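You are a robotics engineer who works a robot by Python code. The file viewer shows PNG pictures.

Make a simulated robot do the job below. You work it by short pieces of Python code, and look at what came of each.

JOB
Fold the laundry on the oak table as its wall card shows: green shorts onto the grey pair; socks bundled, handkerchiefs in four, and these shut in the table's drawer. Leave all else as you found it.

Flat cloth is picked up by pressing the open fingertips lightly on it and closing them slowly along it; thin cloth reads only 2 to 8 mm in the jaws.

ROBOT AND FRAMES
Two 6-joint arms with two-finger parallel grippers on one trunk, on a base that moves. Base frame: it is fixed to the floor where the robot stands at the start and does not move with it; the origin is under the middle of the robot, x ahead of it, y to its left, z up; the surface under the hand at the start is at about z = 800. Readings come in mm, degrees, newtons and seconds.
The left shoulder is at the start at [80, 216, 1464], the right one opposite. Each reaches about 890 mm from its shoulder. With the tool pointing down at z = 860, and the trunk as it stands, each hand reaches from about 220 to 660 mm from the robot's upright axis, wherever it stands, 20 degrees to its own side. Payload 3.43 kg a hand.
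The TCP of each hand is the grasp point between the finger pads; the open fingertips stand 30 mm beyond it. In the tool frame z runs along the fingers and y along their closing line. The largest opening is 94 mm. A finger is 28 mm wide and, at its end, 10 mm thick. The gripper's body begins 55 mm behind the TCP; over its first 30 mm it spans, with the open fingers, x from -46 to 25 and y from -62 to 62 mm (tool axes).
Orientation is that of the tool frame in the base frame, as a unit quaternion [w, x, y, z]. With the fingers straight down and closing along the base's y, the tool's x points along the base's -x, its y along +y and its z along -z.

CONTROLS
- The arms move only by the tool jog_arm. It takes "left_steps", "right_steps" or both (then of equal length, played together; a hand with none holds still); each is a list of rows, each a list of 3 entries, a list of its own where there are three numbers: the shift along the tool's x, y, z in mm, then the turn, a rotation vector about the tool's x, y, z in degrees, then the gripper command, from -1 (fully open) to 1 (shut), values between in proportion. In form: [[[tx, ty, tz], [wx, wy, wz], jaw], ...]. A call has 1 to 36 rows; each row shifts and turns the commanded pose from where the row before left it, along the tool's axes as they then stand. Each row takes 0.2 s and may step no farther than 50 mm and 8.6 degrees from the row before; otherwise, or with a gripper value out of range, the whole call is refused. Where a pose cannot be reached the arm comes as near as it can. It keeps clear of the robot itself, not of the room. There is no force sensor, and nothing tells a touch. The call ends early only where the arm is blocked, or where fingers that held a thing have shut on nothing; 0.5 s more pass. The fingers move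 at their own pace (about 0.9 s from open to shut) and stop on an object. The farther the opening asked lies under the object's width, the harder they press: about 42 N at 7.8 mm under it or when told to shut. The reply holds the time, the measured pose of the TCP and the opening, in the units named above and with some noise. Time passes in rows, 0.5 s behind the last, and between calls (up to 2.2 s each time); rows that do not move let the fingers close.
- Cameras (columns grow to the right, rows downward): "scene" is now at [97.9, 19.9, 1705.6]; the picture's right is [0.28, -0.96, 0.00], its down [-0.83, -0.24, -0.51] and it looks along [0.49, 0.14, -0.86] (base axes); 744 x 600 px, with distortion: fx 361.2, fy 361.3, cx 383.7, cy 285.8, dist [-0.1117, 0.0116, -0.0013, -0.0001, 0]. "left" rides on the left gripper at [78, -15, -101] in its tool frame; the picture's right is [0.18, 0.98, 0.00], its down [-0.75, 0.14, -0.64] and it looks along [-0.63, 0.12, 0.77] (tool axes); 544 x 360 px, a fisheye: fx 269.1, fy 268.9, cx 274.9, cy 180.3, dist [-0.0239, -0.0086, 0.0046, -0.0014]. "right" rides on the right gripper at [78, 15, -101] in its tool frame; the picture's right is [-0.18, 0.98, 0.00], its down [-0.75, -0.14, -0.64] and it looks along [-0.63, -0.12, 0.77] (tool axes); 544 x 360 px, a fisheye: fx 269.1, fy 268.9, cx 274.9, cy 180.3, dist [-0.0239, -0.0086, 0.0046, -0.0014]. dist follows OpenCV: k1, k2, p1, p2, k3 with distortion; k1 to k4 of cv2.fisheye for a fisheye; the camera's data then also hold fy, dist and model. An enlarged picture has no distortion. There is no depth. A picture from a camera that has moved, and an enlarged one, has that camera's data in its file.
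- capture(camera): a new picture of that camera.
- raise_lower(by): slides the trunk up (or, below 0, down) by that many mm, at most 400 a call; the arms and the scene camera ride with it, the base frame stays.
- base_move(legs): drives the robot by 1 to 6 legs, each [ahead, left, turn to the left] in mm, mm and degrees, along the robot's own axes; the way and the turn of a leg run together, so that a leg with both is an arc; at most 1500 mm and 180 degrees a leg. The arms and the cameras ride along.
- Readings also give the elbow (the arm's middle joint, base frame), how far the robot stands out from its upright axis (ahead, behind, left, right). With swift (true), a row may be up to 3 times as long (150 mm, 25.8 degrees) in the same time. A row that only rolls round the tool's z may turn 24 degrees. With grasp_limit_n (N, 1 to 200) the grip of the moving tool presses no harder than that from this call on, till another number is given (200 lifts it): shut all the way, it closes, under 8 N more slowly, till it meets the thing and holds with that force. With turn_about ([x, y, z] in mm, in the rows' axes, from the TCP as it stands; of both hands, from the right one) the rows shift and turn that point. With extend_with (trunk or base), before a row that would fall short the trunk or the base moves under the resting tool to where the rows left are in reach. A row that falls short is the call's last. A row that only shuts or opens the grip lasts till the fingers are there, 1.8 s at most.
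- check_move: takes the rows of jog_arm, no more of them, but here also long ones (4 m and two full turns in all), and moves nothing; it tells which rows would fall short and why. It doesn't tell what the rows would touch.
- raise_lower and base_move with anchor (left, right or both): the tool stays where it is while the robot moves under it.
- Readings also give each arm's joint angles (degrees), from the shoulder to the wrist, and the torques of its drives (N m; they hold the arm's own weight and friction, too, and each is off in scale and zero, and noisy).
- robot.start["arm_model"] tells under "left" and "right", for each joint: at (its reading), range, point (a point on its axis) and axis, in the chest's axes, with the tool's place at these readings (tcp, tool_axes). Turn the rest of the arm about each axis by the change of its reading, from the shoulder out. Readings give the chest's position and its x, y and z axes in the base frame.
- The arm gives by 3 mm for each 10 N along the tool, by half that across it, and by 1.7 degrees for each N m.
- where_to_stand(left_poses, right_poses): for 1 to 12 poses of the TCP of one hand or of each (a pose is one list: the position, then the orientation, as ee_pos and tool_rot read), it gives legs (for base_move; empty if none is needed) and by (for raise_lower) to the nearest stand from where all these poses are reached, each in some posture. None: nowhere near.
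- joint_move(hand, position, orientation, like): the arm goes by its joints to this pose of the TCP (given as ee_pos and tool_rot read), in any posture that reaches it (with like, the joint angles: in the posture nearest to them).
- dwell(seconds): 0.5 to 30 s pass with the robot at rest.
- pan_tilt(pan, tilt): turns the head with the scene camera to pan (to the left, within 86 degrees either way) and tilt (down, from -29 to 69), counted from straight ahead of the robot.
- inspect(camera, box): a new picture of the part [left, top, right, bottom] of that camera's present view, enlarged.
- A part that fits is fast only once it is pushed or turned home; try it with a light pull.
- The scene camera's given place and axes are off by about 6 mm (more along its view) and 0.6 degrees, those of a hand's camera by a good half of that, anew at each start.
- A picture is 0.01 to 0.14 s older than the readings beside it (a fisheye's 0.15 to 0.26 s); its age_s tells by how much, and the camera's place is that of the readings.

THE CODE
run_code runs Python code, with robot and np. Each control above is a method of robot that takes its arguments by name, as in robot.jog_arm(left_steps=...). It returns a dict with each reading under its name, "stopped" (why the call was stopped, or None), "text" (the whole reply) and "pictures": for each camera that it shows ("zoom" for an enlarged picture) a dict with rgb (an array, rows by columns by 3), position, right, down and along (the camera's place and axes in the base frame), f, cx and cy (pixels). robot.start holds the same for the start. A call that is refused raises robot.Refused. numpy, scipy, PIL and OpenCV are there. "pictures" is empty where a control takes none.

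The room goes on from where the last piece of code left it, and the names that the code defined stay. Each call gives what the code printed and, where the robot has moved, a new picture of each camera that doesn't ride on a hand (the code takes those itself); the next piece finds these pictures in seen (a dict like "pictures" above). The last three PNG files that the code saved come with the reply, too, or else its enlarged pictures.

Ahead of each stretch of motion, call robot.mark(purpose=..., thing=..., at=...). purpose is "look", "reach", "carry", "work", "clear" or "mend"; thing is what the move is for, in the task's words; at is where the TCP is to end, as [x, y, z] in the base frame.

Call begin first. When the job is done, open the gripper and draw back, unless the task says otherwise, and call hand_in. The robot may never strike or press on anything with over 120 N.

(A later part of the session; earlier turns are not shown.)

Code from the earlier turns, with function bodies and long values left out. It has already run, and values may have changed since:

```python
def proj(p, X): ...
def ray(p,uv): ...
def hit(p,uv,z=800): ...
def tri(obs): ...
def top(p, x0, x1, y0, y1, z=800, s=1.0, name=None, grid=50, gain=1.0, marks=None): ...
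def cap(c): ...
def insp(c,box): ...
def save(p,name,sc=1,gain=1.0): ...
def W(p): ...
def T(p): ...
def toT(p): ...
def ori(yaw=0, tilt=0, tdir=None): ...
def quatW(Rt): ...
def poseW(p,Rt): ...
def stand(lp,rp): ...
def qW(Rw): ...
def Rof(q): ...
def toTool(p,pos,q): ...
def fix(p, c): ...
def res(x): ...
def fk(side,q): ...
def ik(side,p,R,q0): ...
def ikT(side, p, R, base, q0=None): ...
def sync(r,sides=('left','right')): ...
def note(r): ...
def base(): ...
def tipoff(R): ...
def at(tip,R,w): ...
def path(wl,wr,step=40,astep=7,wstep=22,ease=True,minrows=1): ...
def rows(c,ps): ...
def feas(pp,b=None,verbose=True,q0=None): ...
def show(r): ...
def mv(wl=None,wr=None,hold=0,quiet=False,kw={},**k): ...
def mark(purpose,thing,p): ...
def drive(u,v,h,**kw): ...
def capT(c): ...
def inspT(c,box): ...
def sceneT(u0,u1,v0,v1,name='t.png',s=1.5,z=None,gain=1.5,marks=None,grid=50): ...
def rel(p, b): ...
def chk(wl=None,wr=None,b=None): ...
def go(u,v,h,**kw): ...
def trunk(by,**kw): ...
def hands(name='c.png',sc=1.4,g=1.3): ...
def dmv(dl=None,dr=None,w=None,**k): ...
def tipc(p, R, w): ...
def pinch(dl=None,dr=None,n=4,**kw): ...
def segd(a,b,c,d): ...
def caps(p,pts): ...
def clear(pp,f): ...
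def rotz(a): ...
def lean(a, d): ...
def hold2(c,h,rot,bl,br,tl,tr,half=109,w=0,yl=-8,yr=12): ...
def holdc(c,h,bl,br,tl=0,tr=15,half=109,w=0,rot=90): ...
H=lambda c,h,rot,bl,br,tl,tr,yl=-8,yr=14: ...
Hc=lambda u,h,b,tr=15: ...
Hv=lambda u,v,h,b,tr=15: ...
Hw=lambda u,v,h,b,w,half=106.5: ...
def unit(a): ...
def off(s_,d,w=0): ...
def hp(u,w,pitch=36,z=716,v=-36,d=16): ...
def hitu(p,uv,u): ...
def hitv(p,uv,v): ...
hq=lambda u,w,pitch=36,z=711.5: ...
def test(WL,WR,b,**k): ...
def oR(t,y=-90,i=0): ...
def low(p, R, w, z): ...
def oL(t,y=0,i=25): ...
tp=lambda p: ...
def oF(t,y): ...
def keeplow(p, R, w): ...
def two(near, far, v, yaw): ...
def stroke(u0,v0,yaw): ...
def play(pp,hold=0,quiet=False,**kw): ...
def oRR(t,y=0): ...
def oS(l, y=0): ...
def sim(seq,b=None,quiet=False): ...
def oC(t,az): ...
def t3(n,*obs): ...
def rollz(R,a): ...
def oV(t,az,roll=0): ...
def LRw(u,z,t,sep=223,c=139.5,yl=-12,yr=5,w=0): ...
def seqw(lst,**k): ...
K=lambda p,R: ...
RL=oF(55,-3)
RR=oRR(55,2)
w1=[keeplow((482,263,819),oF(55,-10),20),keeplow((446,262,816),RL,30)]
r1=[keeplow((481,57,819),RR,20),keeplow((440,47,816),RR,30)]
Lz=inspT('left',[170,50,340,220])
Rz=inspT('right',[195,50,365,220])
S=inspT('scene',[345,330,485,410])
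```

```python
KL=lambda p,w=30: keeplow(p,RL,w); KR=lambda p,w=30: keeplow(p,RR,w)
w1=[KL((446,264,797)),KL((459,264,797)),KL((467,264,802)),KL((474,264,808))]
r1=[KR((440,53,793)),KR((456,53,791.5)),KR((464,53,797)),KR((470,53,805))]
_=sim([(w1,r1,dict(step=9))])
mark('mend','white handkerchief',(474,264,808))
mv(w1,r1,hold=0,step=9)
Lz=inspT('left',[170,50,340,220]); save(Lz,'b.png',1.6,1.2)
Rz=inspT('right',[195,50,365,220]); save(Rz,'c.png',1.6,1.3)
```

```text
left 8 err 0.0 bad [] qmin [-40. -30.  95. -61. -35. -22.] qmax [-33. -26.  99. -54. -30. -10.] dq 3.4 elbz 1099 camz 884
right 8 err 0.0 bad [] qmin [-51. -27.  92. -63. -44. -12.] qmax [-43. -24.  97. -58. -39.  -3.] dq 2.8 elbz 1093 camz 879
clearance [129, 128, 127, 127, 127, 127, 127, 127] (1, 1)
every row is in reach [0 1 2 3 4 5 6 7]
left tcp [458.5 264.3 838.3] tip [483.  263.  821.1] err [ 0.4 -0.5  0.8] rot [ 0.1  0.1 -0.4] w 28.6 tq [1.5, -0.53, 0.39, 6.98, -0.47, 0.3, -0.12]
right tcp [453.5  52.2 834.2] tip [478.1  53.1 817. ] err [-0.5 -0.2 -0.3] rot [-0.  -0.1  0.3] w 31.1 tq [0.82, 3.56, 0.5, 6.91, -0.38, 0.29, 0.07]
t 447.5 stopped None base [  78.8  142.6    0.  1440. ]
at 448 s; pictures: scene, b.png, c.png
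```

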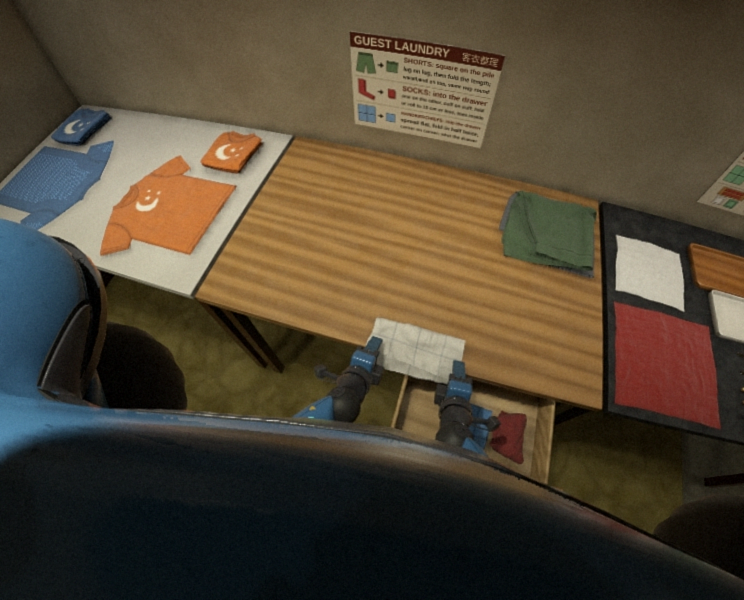

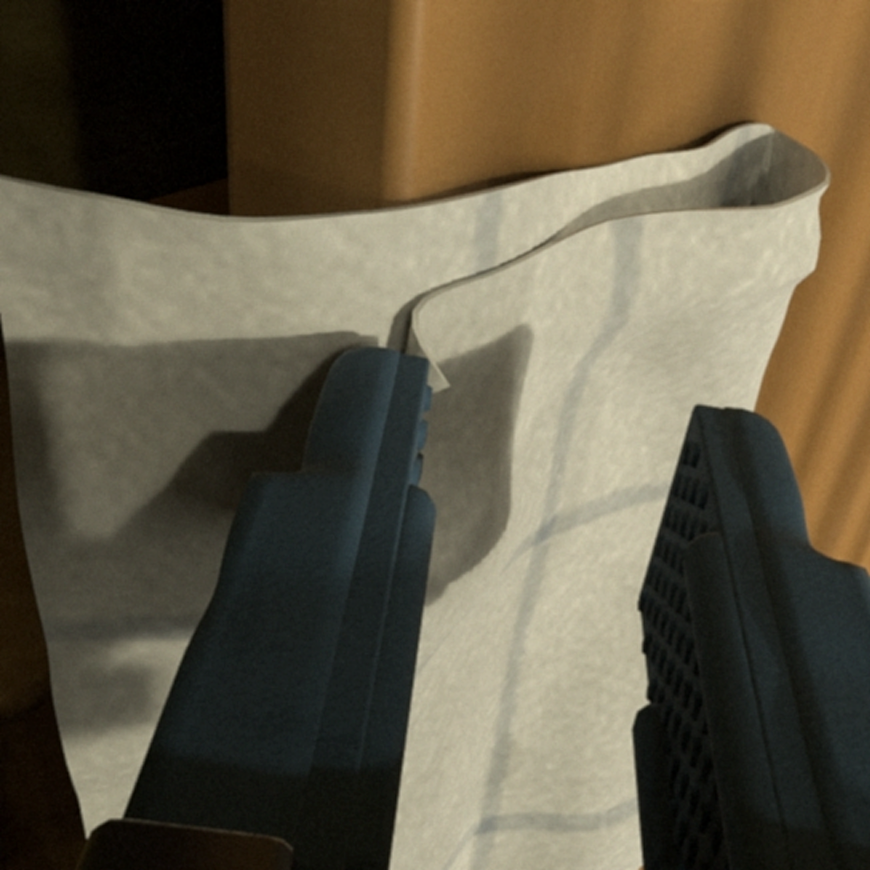

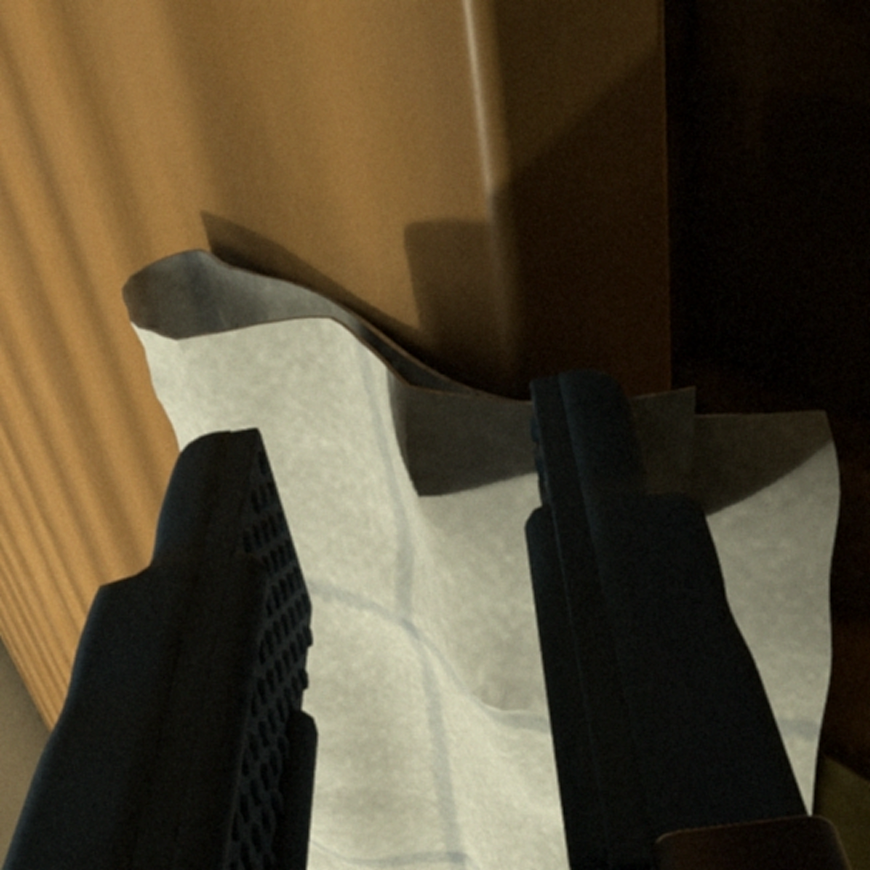

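```python
S=inspT('scene',[345,330,485,410]); save(S,'a.png',1.5,1.2)
Lz2=inspT('left',[220,85,290,155]); save(Lz2,'b.png',1.6,1.3)
for z in (815,810,805,800,795,790,785,780,775,770):
    print(z,'Ltop',np.round(hit(Lz,np.array((448,385))/1.6,z)[0][:2]),'Lbend',np.round(hit(Lz,np.array((415,300))/1.6,z)[0][:2]),'Rtop',np.round(hit(Rz,np.array((695,388))/1.6,z)[0][:2]),'Rlow',np.round(hit(Rz,np.array((826,411))/1.6,z)[0][:2]))
```

```text
815 Ltop [471. 279.] Lbend [464. 291.] Rtop [432.  23.] Rlow [418.  20.]
810 Ltop [478. 274.] Lbend [470. 287.] Rtop [437.  27.] Rlow [422.  24.]
805 Ltop [484. 270.] Lbend [477. 283.] Rtop [442.  31.] Rlow [426.  28.]
800 Ltop [491. 265.] Lbend [483. 279.] Rtop [447.  35.] Rlow [430.  32.]
795 Ltop [498. 260.] Lbend [489. 275.] Rtop [452.  39.] Rlow [434.  35.]
790 Ltop [505. 255.] Lbend [496. 271.] Rtop [457.  43.] Rlow [438.  39.]
785 Ltop [512. 251.] Lbend [502. 268.] Rtop [462.  47.] Rlow [442.  43.]
780 Ltop [519. 246.] Lbend [508. 264.] Rtop [467.  51.] Rlow [446.  47.]
775 Ltop [525. 241.] Lbend [515. 260.] Rtop [472.  55.] Rlow [450.  50.]
770 Ltop [532. 237.] Lbend [521. 256.] Rtop [477.  59.] Rlow [454.  54.]
at 448 s; pictures: a.png, b.png
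```

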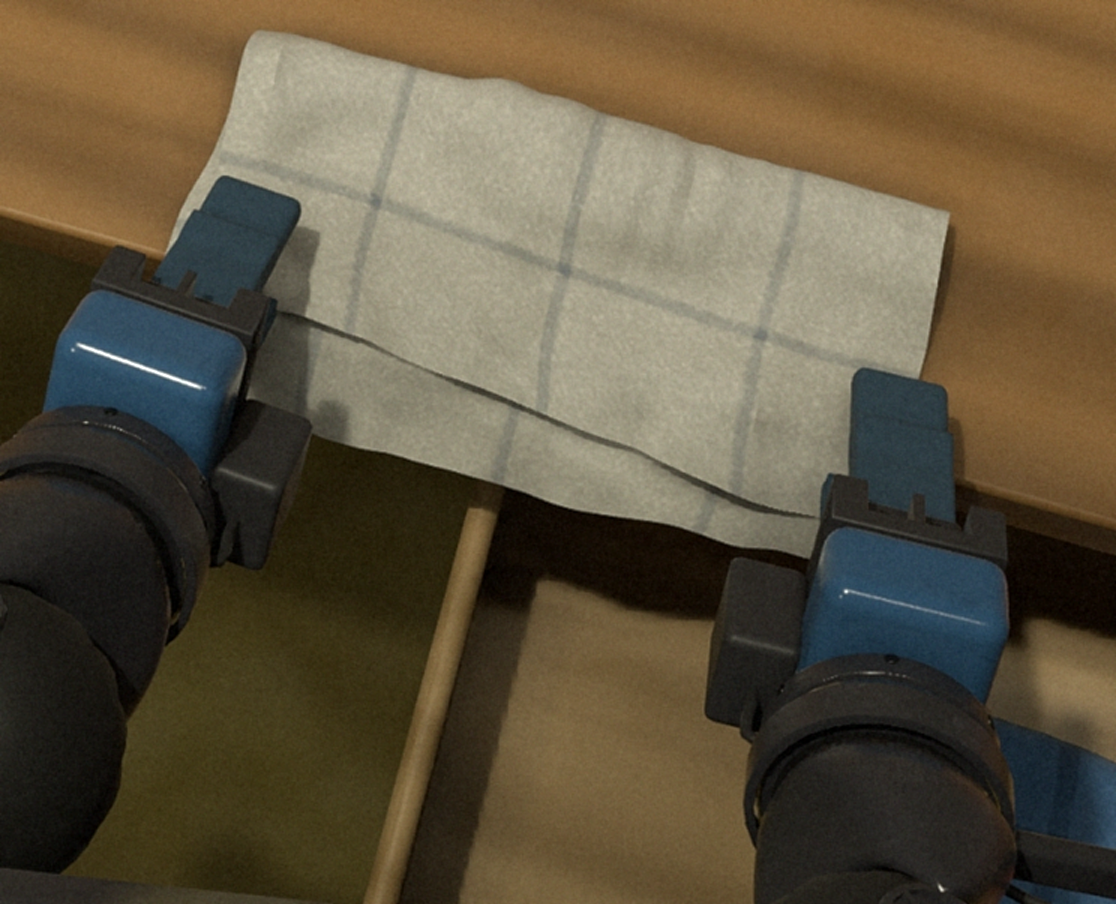

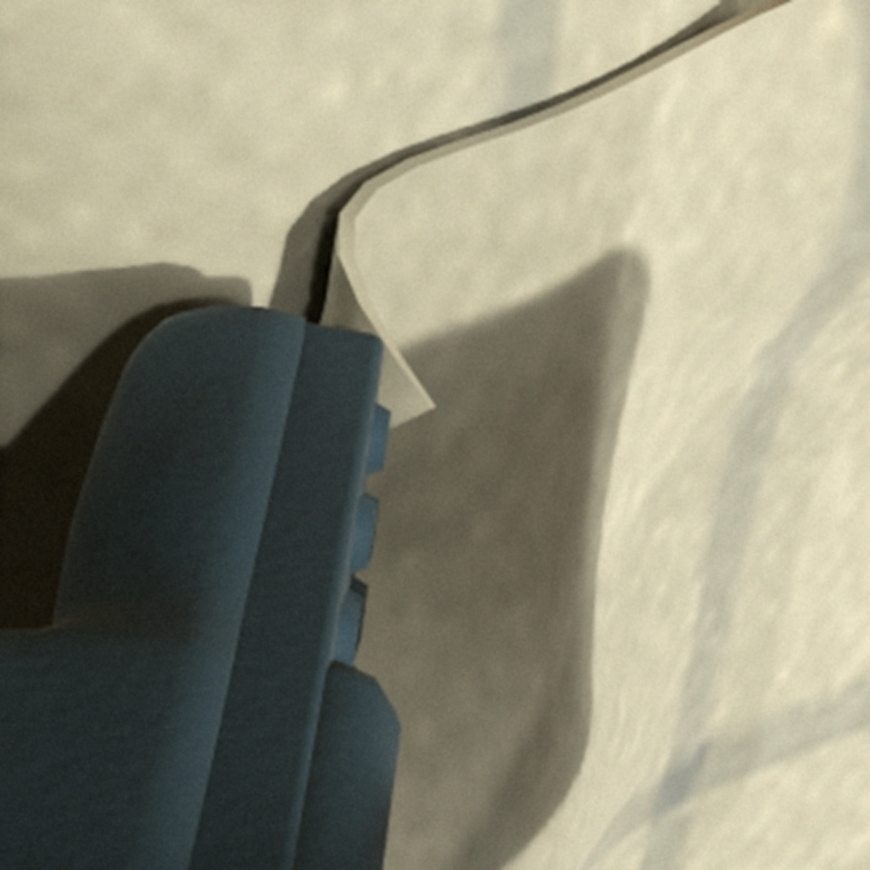

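```python
w1=[KL((470,260,816),26),KL((478,250,828),20),KL((500,244,822),20),KL((503,244,807),20)]
r1=[KR((472,55,813),26),KR((480,58,822),20),KR((497,62,820),20),KR((500,62,807.5),20)]
w2=[KL((527,244,807),20)]; r2=[KR((522,62,807.5),20)]
w3=[KL((522,248,824),24),KL((470,274,826),36),KL((440,280,812),40)]
r3=[KR((517,61,824),24),KR((470,56,824),36),KR((440,54,812),40)]
_=sim([(w1,r1,dict(step=13)),(w2,r2,dict(step=7)),(w3,r3,dict(step=20))])
mark('mend','white handkerchief',(527,244,807))
mv(w1,r1,hold=0,step=13,quiet=True)
mv(w2,r2,hold=0,step=7)
mark('mend','white handkerchief',(440,280,812))
mv(w3,r3,hold=0,step=20)
sceneT(400,700,-20,340,s=2.7,gain=1.15,name='a.png')
Lz=inspT('left',[170,50,340,220]); save(Lz,'b.png',1.6,1.2)
Rz=inspT('right',[195,50,365,220]); save(Rz,'c.png',1.6,1.3)
```

```text
left 18 err 0.0 bad [] qmin [-36. -32.  90. -57. -35. -34.] qmax [-29. -19. 102. -45. -29. -18.] dq 6.2 elbz 1085 camz 890
right 18 err 0.0 bad [] qmin [-50. -27.  89. -59. -46. -24.] qmax [-36. -17.  99. -51. -35.  -8.] dq 4.9 elbz 1083 camz 891
clearance [123, 112, 104, 98, 98, 98, 98, 98, 98, 98, 98, 100, 106, 116, 128, 135, 140, 141] (1, 1)
every row is in reach [ 0  1  2  3  4  5  6  7  8  9 10 11 12 13 14 15 16 17]
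left tcp [507.9 244.1 835.5] tip [532.4 242.8 818.3] err [-0.3 -0.9  3.1] rot [ 0.1 -0.3 -0.4] w 20.0 tq [2.02, 0.57, 0.19, 4.78, 0.03, -0.02, -0.2]
right tcp [502.1  61.9 835.1] tip [526.7  62.7 817.9] err [-1.1  0.5  2.2] rot [-0.1 -0.3  0.4] w 19.7 tq [1.5, 3.9, 0.3, 5.73, 0.31, 0.21, 0.02]
t 450.7 stopped None base [  77.4  142.6    0.  1440. ]
left tcp [427. 280. 847.] tip [451.6 278.7 829.8] err [ 0.1 -0.7  1.4] rot [-0.  -0.1 -0.3] w 40.5 tq [1.62, -2.36, 0.67, 7.25, -0.39, 0.13, -0.14]
right tcp [426.9  53.6 845.3] tip [451.5  54.5 828.1] err [ 0.   0.1 -0.3] rot [-0.  -0.2  0.2] w 39.2 tq [1.42, 1.46, 0.46, 7.43, -0.22, 0.34, -0.02]
t 452.5 stopped None base [  78.8  142.6    0.  1440. ]
at 452 s; pictures: scene, a.png, b.png, c.png
```

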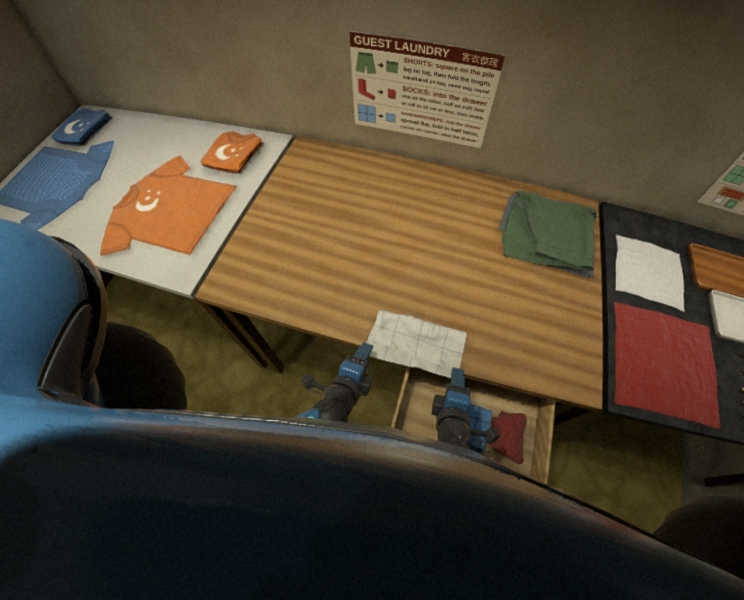

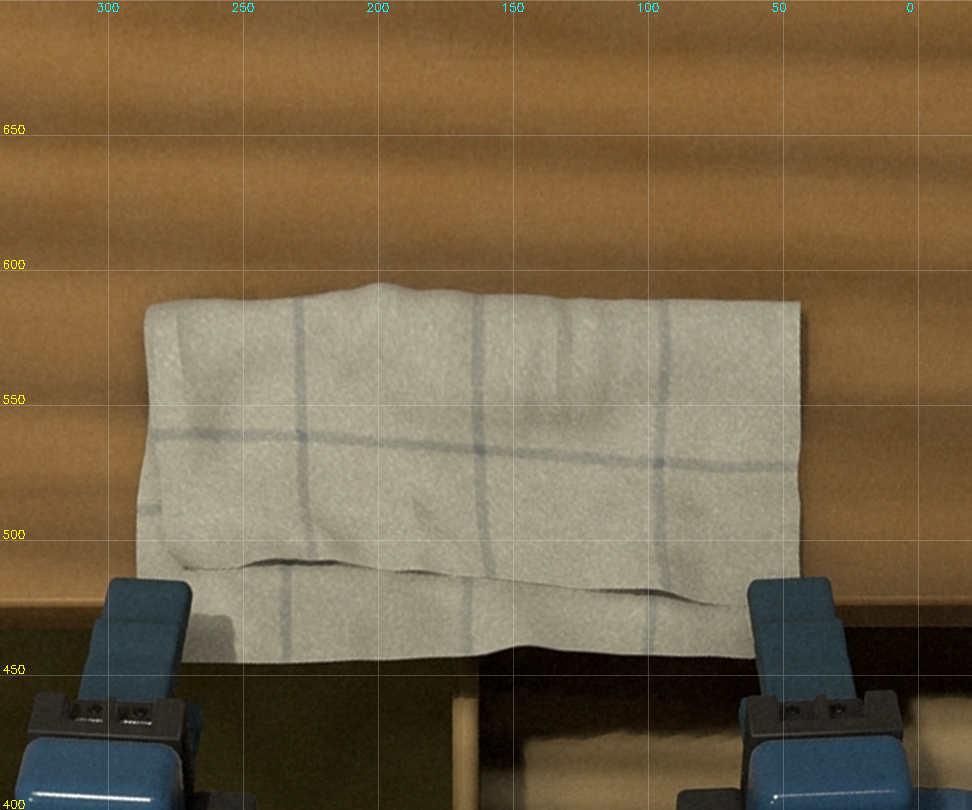

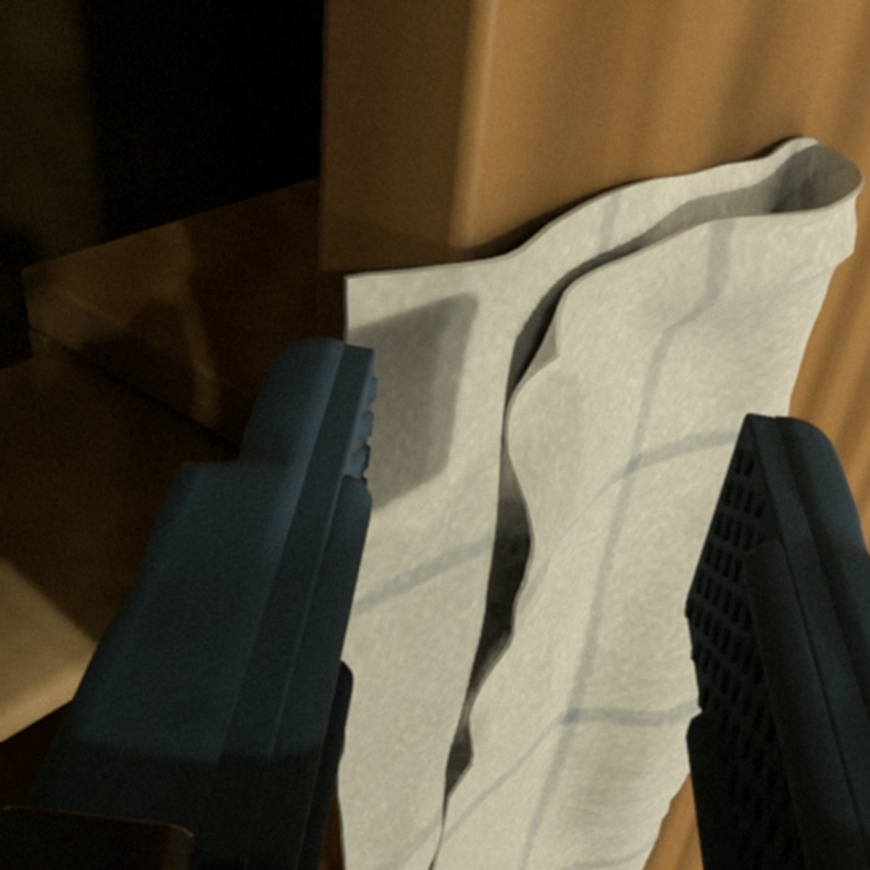

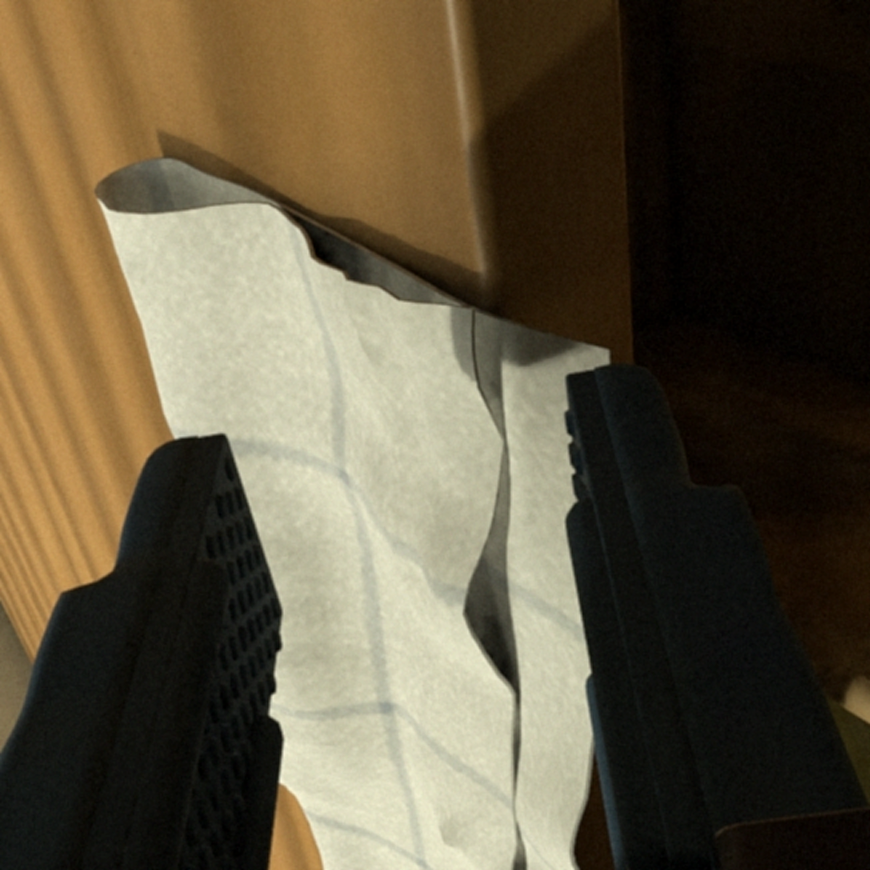

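```python
for z in (805,801,797,793):
    print(z,'Llow',np.round(hit(Lz,np.array((345,276))/1.6,z)[0][:2]),'Rtop',np.round(hit(Rz,np.array((474,308))/1.6,z)[0][:2]),'Rlow',np.round(hit(Rz,np.array((609,349))/1.6,z)[0][:2]))
w1=[KL((446,279,786),44),KL((466,279,783),44),KL((472,279,792),44),KL((472.5,279,803),42),KL((473.5,279,808),36)]
r1=[KR((446,59,786),44),KR((465,59,783),44),KR((471.5,59,792),44),KR((471.5,59,802),42),KR((471.5,59,806),36)]
w2=[KL((473.5,279,808),0)]; r2=[KR((471.5,59,806),0)]
_=sim([(w1,r1,dict(step=12)),(w2,r2,dict(wstep=9))])
```

```text
805 Llow [444. 299.] Rtop [468.  43.] Rlow [441.  41.]
801 Llow [449. 296.] Rtop [474.  47.] Rlow [445.  44.]
797 Llow [453. 293.] Rtop [480.  50.] Rlow [450.  47.]
793 Llow [458. 290.] Rtop [486.  53.] Rlow [455.  50.]
left 12 err 0.0 bad [] qmin [-34. -31.  93. -61. -30. -28.] qmax [-28. -26.  99. -51. -25. -14.] dq 4.6 elbz 1099 camz 876
right 12 err 0.0 bad [] qmin [-51. -26.  90. -62. -45. -13.] qmax [-43. -22.  96. -58. -39.  -4.] dq 3.3 elbz 1090 camz 876
clearance [139, 136, 135, 135, 135, 135, 135, 136, 136, 136, 136, 136] (1, 1)
every row is in reach [ 0  1  2  3  4  5  6  7  8  9 10 11]
at 452 s; pictures: scene
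```

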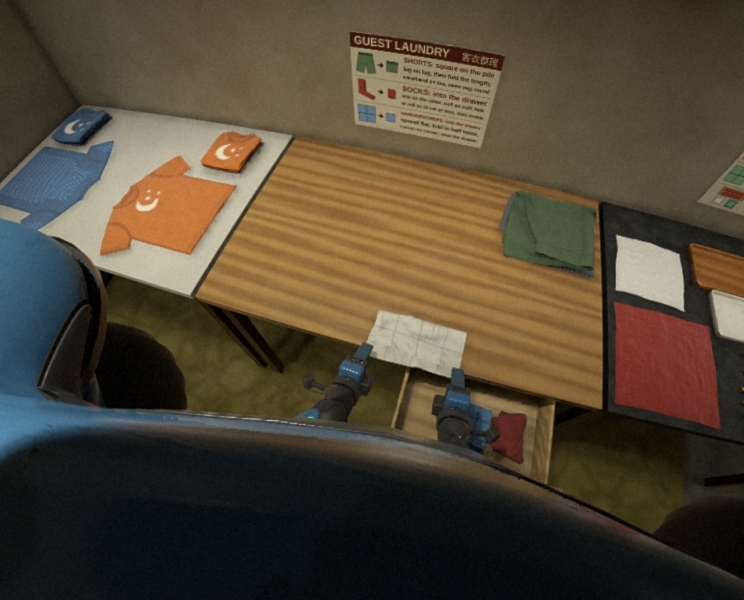

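```python
w1=[KL((446,280,786),44),KL((466,280,782),44),KL((472,280,791),44),KL((472.5,280,802),42),KL((473.5,280,807),36)]
r1=[KR((446,62,783),44),KR((465,62,779),44),KR((471.5,62,789),44),KR((471.5,62,800),42),KR((470.5,62,805),36)]
mark('mend','white handkerchief',(473.5,280,807))
mv(w1,r1,hold=0,step=12)
Lz=inspT('left',[170,50,340,220]); save(Lz,'b.png',1.6,1.2)
Rz=inspT('right',[195,50,365,220]); save(Rz,'c.png',1.6,1.3)
```

```text
left tcp [459.4 280.1 839.8] tip [483.9 278.8 822.6] err [ 0.1 -0.6  0.8] rot [ 0.  -0.1 -0.4] w 36.5 tq [2.02, -0.51, 0.55, 7.24, -0.39, 0.41, -0.09]
right tcp [456.2  61.4 836.5] tip [480.7  62.2 819.3] err [-0.1 -0.1 -0.5] rot [-0.1 -0.1  0.2] w 36.2 tq [0.81, 3.07, 0.45, 7.38, -0.33, 0.35, 0.06]
t 454.6 stopped None base [  79.   142.7    0.  1440. ]
at 455 s; pictures: scene, b.png, c.png
```

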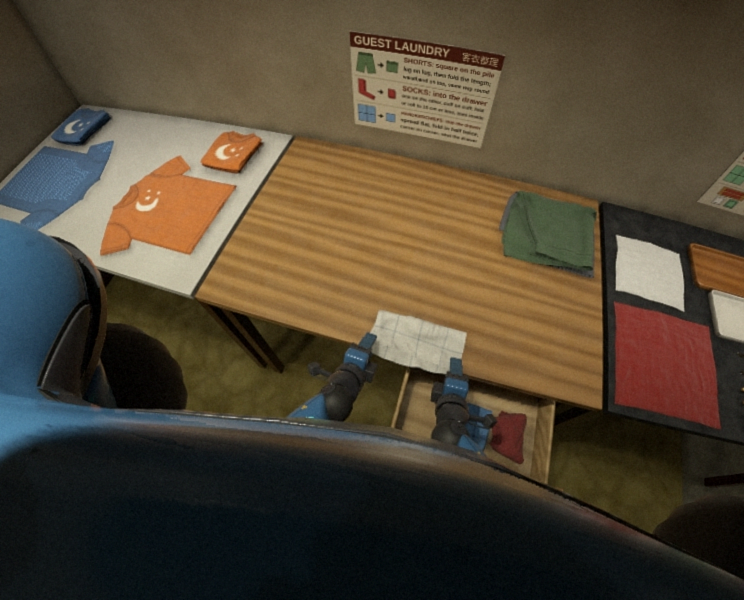

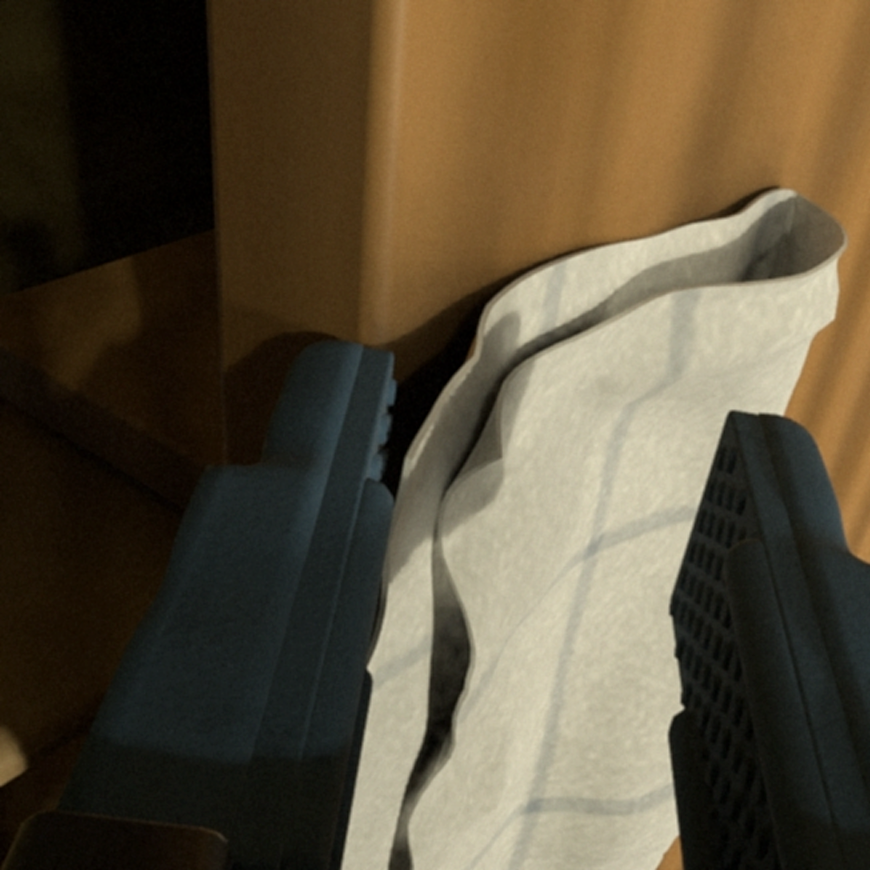

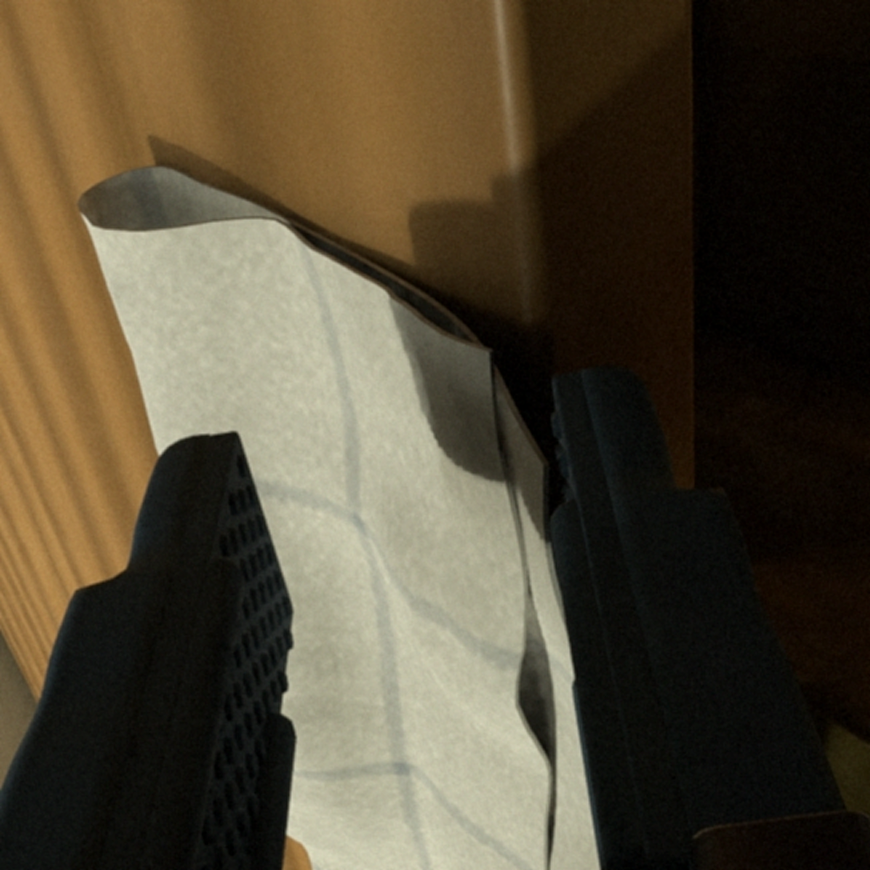

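```python
w2=[KL((473.5,280,808),0)]; r2=[KR((469.3,62,806),0)]
mv(w2,r2,hold=2,wstep=9)
def seq2(lst,sep=218):
    P=[LRw(u,z,t,sep=sep,c=c,yl=-3,yr=2) for u,z,t,c in lst]; return [p[0] for p in P],[p[1] for p in P]
wl,wr=seq2([(478,860,54,168),(495,960,51,160),(505,1068,47,150)])
_=sim([(wl,wr,dict(step=25))])
Lz=inspT('left',[170,50,340,220]); save(Lz,'b.png',1.3,1.2)
Rz=inspT('right',[195,50,365,220]); save(Rz,'c.png',1.3,1.3)
```

```text
left tcp [449.2 280.7 826.6] tip [473.7 279.4 809.4] err [ 0.2 -0.6  1.4] rot [ 0.  -0.2 -0.3] w 1.6 tq [2.03, -1.19, 0.42, 7.09, -0.28, 0.22, -0.21]
right tcp [444.3  61.3 823. ] tip [468.9  62.1 805.8] err [-0.4  0.1 -0.2] rot [-0.1 -0.1  0.2] w 1.6 tq [1.16, 3.78, 0.43, 7.12, -0.32, 0.29, 0.06]
t 456.2 stopped None base [  78.7  142.6    0.  1440. ]
left 12 err 0.0 bad [] qmin [-29. -31.  97. -53. -79. -69.] qmax [-27. -20. 143. -18. -27. -25.] dq 7.7 elbz 1087 camz 895
right 12 err 0.0 bad [] qmin [-47. -27.  94. -58. -81. -65.] qmax [-32. -19. 142. -22. -42. -10.] dq 7.0 elbz 1085 camz 894
clearance [134, 134, 134, 134, 134, 134, 133, 133, 133, 133, 133, 132] (1, 1)
every row is in reach [ 0  1  2  3  4  5  6  7  8  9 10 11]
at 456 s; pictures: scene, b.png, c.png
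```

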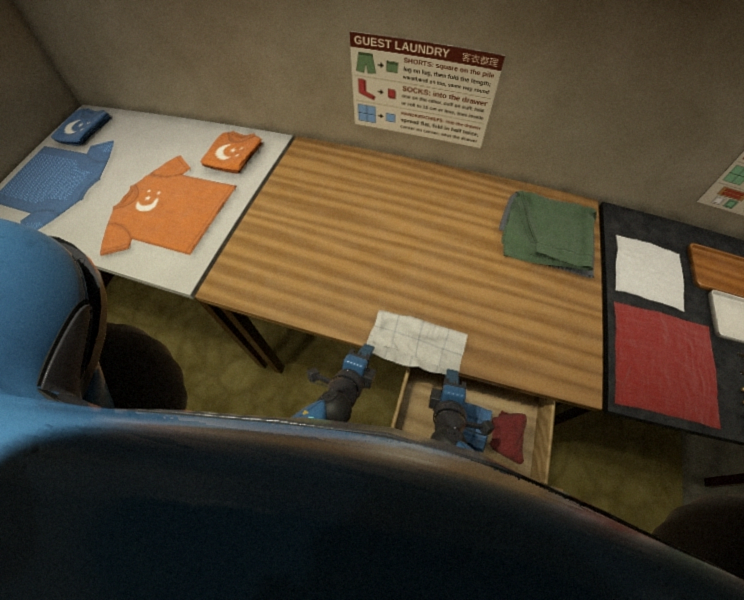

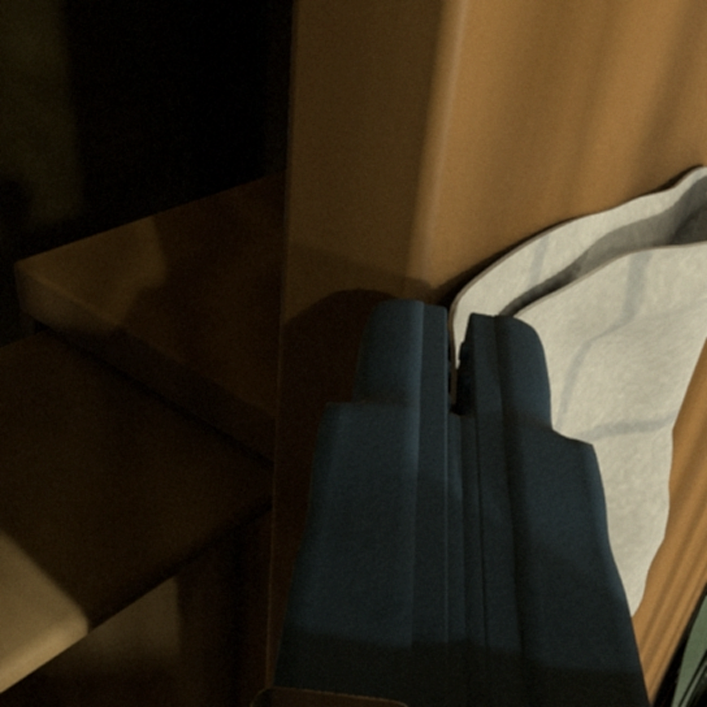

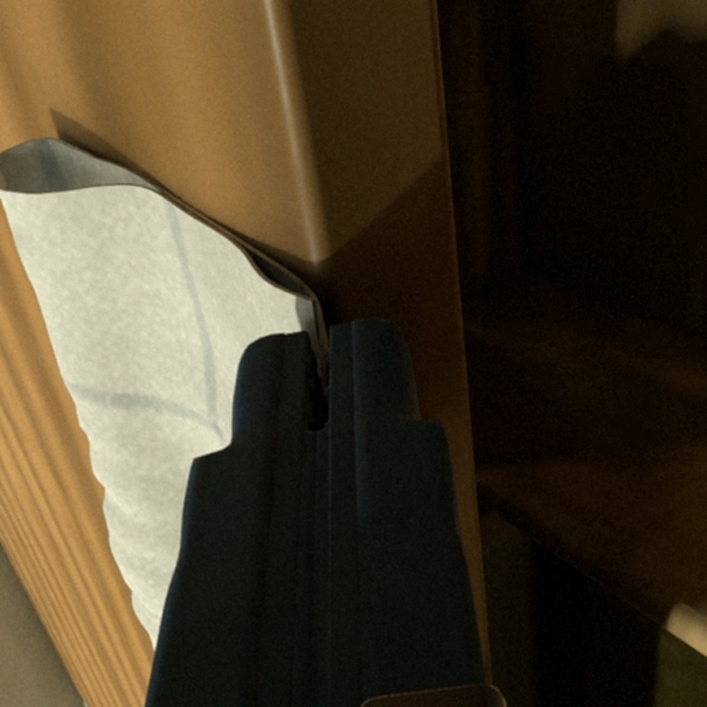

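```python
mark('mend','white handkerchief',(505,259,1068))
mv(wl,wr,hold=2,step=25)
S=inspT('scene',[345,265,505,405]); save(S,'a.png',1.3,1.2)
Lr=capT('left'); Rr=capT('right'); save(Lr,'b.png',1.8,1.2); save(Rr,'c.png',1.8,1.2)
```

```text
left tcp [ 482.3  259.1 1090.1] tip [ 504.2  258.  1069.6] err [-0.8 -1.   1.6] rot [ 0.  -0.4 -0.2] w 1.6 tq [1.63, 0.87, 0.84, 6.59, -0.31, 0.78, -0.12]
right tcp [ 481.6   40.2 1088.2] tip [ 503.5   41.  1067.7] err [-1.5 -0.  -0.3] rot [-0.2 -0.3  0.3] w 1.6 tq [0.67, 4.26, 0.11, 7.22, -0.12, 1.03, 0.12]
t 459.1 stopped None base [  78.6  142.6    0.  1440. ]
at 461 s; pictures: scene, a.png, b.png, c.png
```

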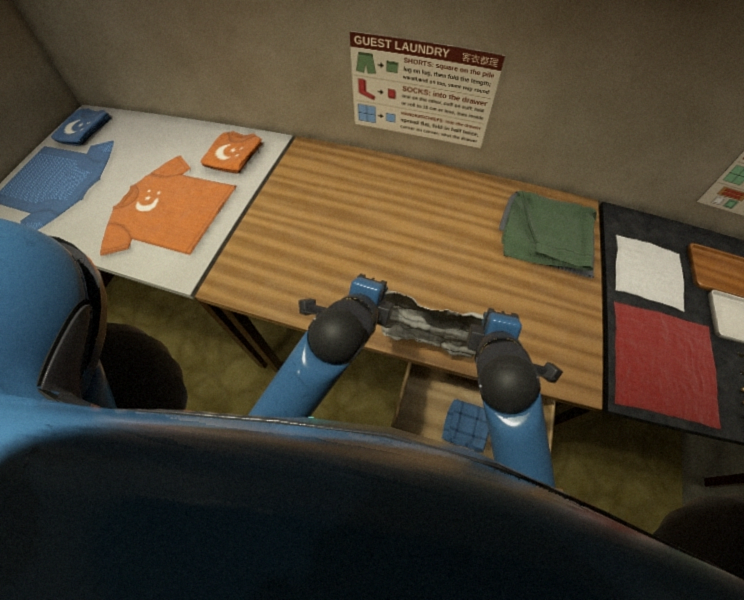

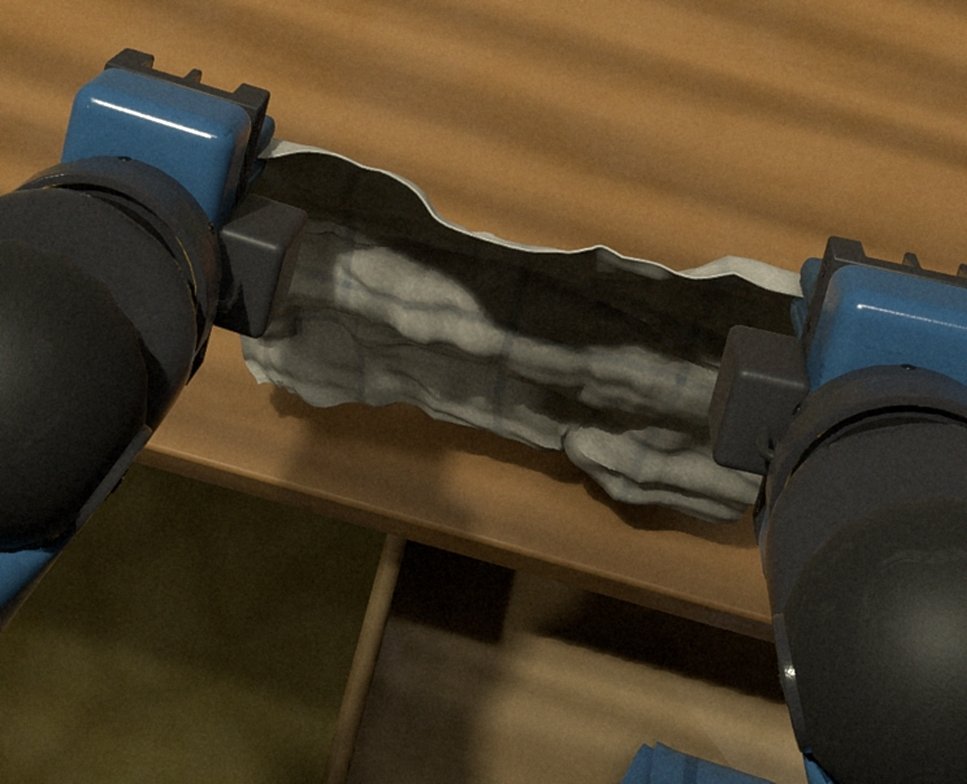

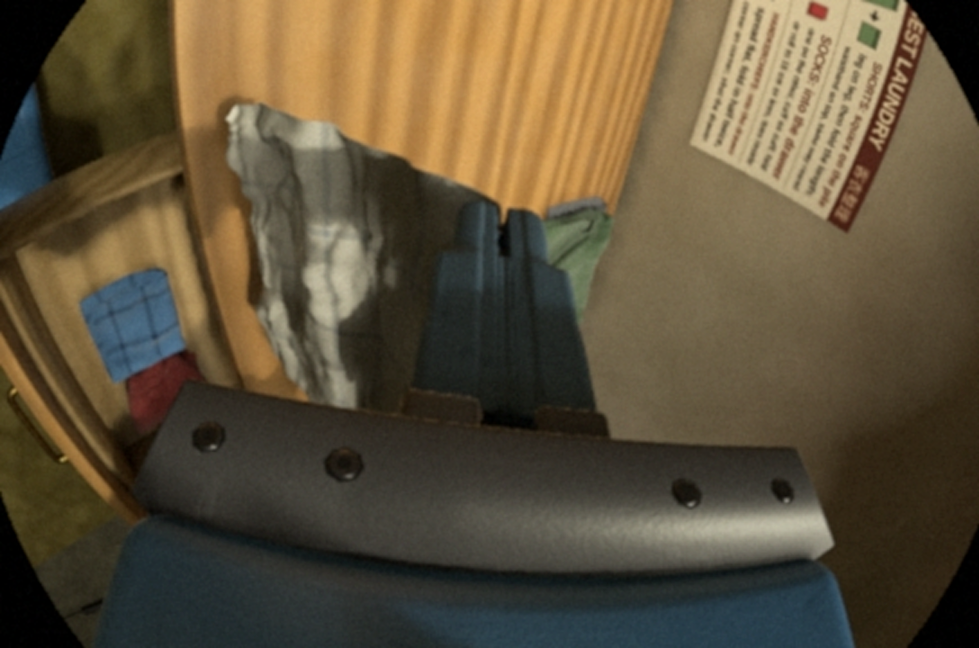

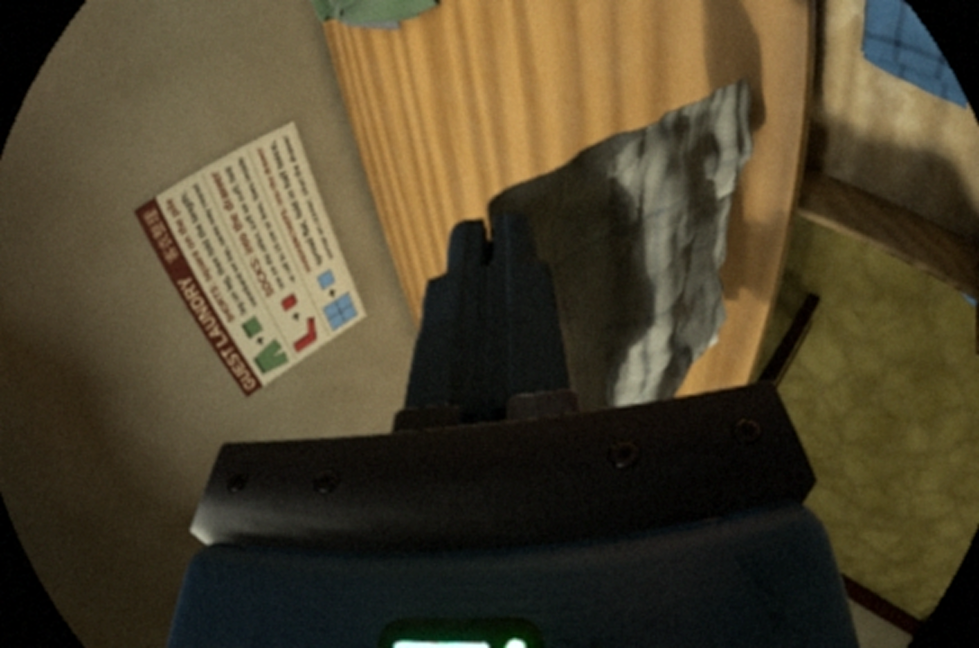

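```python
l2,r2=seq2([(450,1038,42,150),(414,1000,34,150),(470,953,30,150),(570,885,22,150),(650,840,18,150),(702,818,16,150)],sep=223)
_=sim([(l2,r2,dict(step=25))])
mark('work','white handkerchief',(702,261,818))
mv(l2,r2,hold=1,step=25)
sceneT(420,780,-30,330,s=2.6,gain=1.15,name='a.png')
Lr=capT('left'); Rr=capT('right'); save(Lr,'b.png',1.6,1.0); save(Rr,'c.png',1.6,1.0)
```

```text
left 20 err 0.0 bad [] qmin [-36. -31.  59. -20. -83. -81.] qmax [-11.  23. 145.  -2. -67. -60.] dq 8.7 elbz 1076 camz 944
right 20 err 0.0 bad [] qmin [-41. -29.  58. -24. -86. -78.] qmax [-13.  24. 144.  -3. -66. -55.] dq 8.8 elbz 1076 camz 944
clearance [134, 136, 136, 135, 134, 134, 133, 133, 132, 132, 131, 131, 130, 130, 130, 129, 129, 129, 128, 128] (1, 1)
every row is in reach [ 0  1  2  3  4  5  6  7  8  9 10 11 12 13 14 15 16 17 18 19]
left tcp [693.6 260.8 849.1] tip [701.8 260.4 820.3] err [-0.2 -1.1  2.3] rot [ 0.3 -0.3 -0.2] w 1.6 tq [1.56, 14.41, 0.55, 6.65, 0.01, 0.27, -0.13]
right tcp [693.1  38.8 847.5] tip [701.3  39.1 818.7] err [-0.7  0.6  0.7] rot [ 0.1 -0.1  0.1] w 1.6 tq [0.92, 17.88, 0.16, 7.65, 0.28, 0.36, 0.12]
t 466.2 stopped None base [  78.   142.6    0.  1440. ]
at 466 s; pictures: scene, a.png, b.png, c.png
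```

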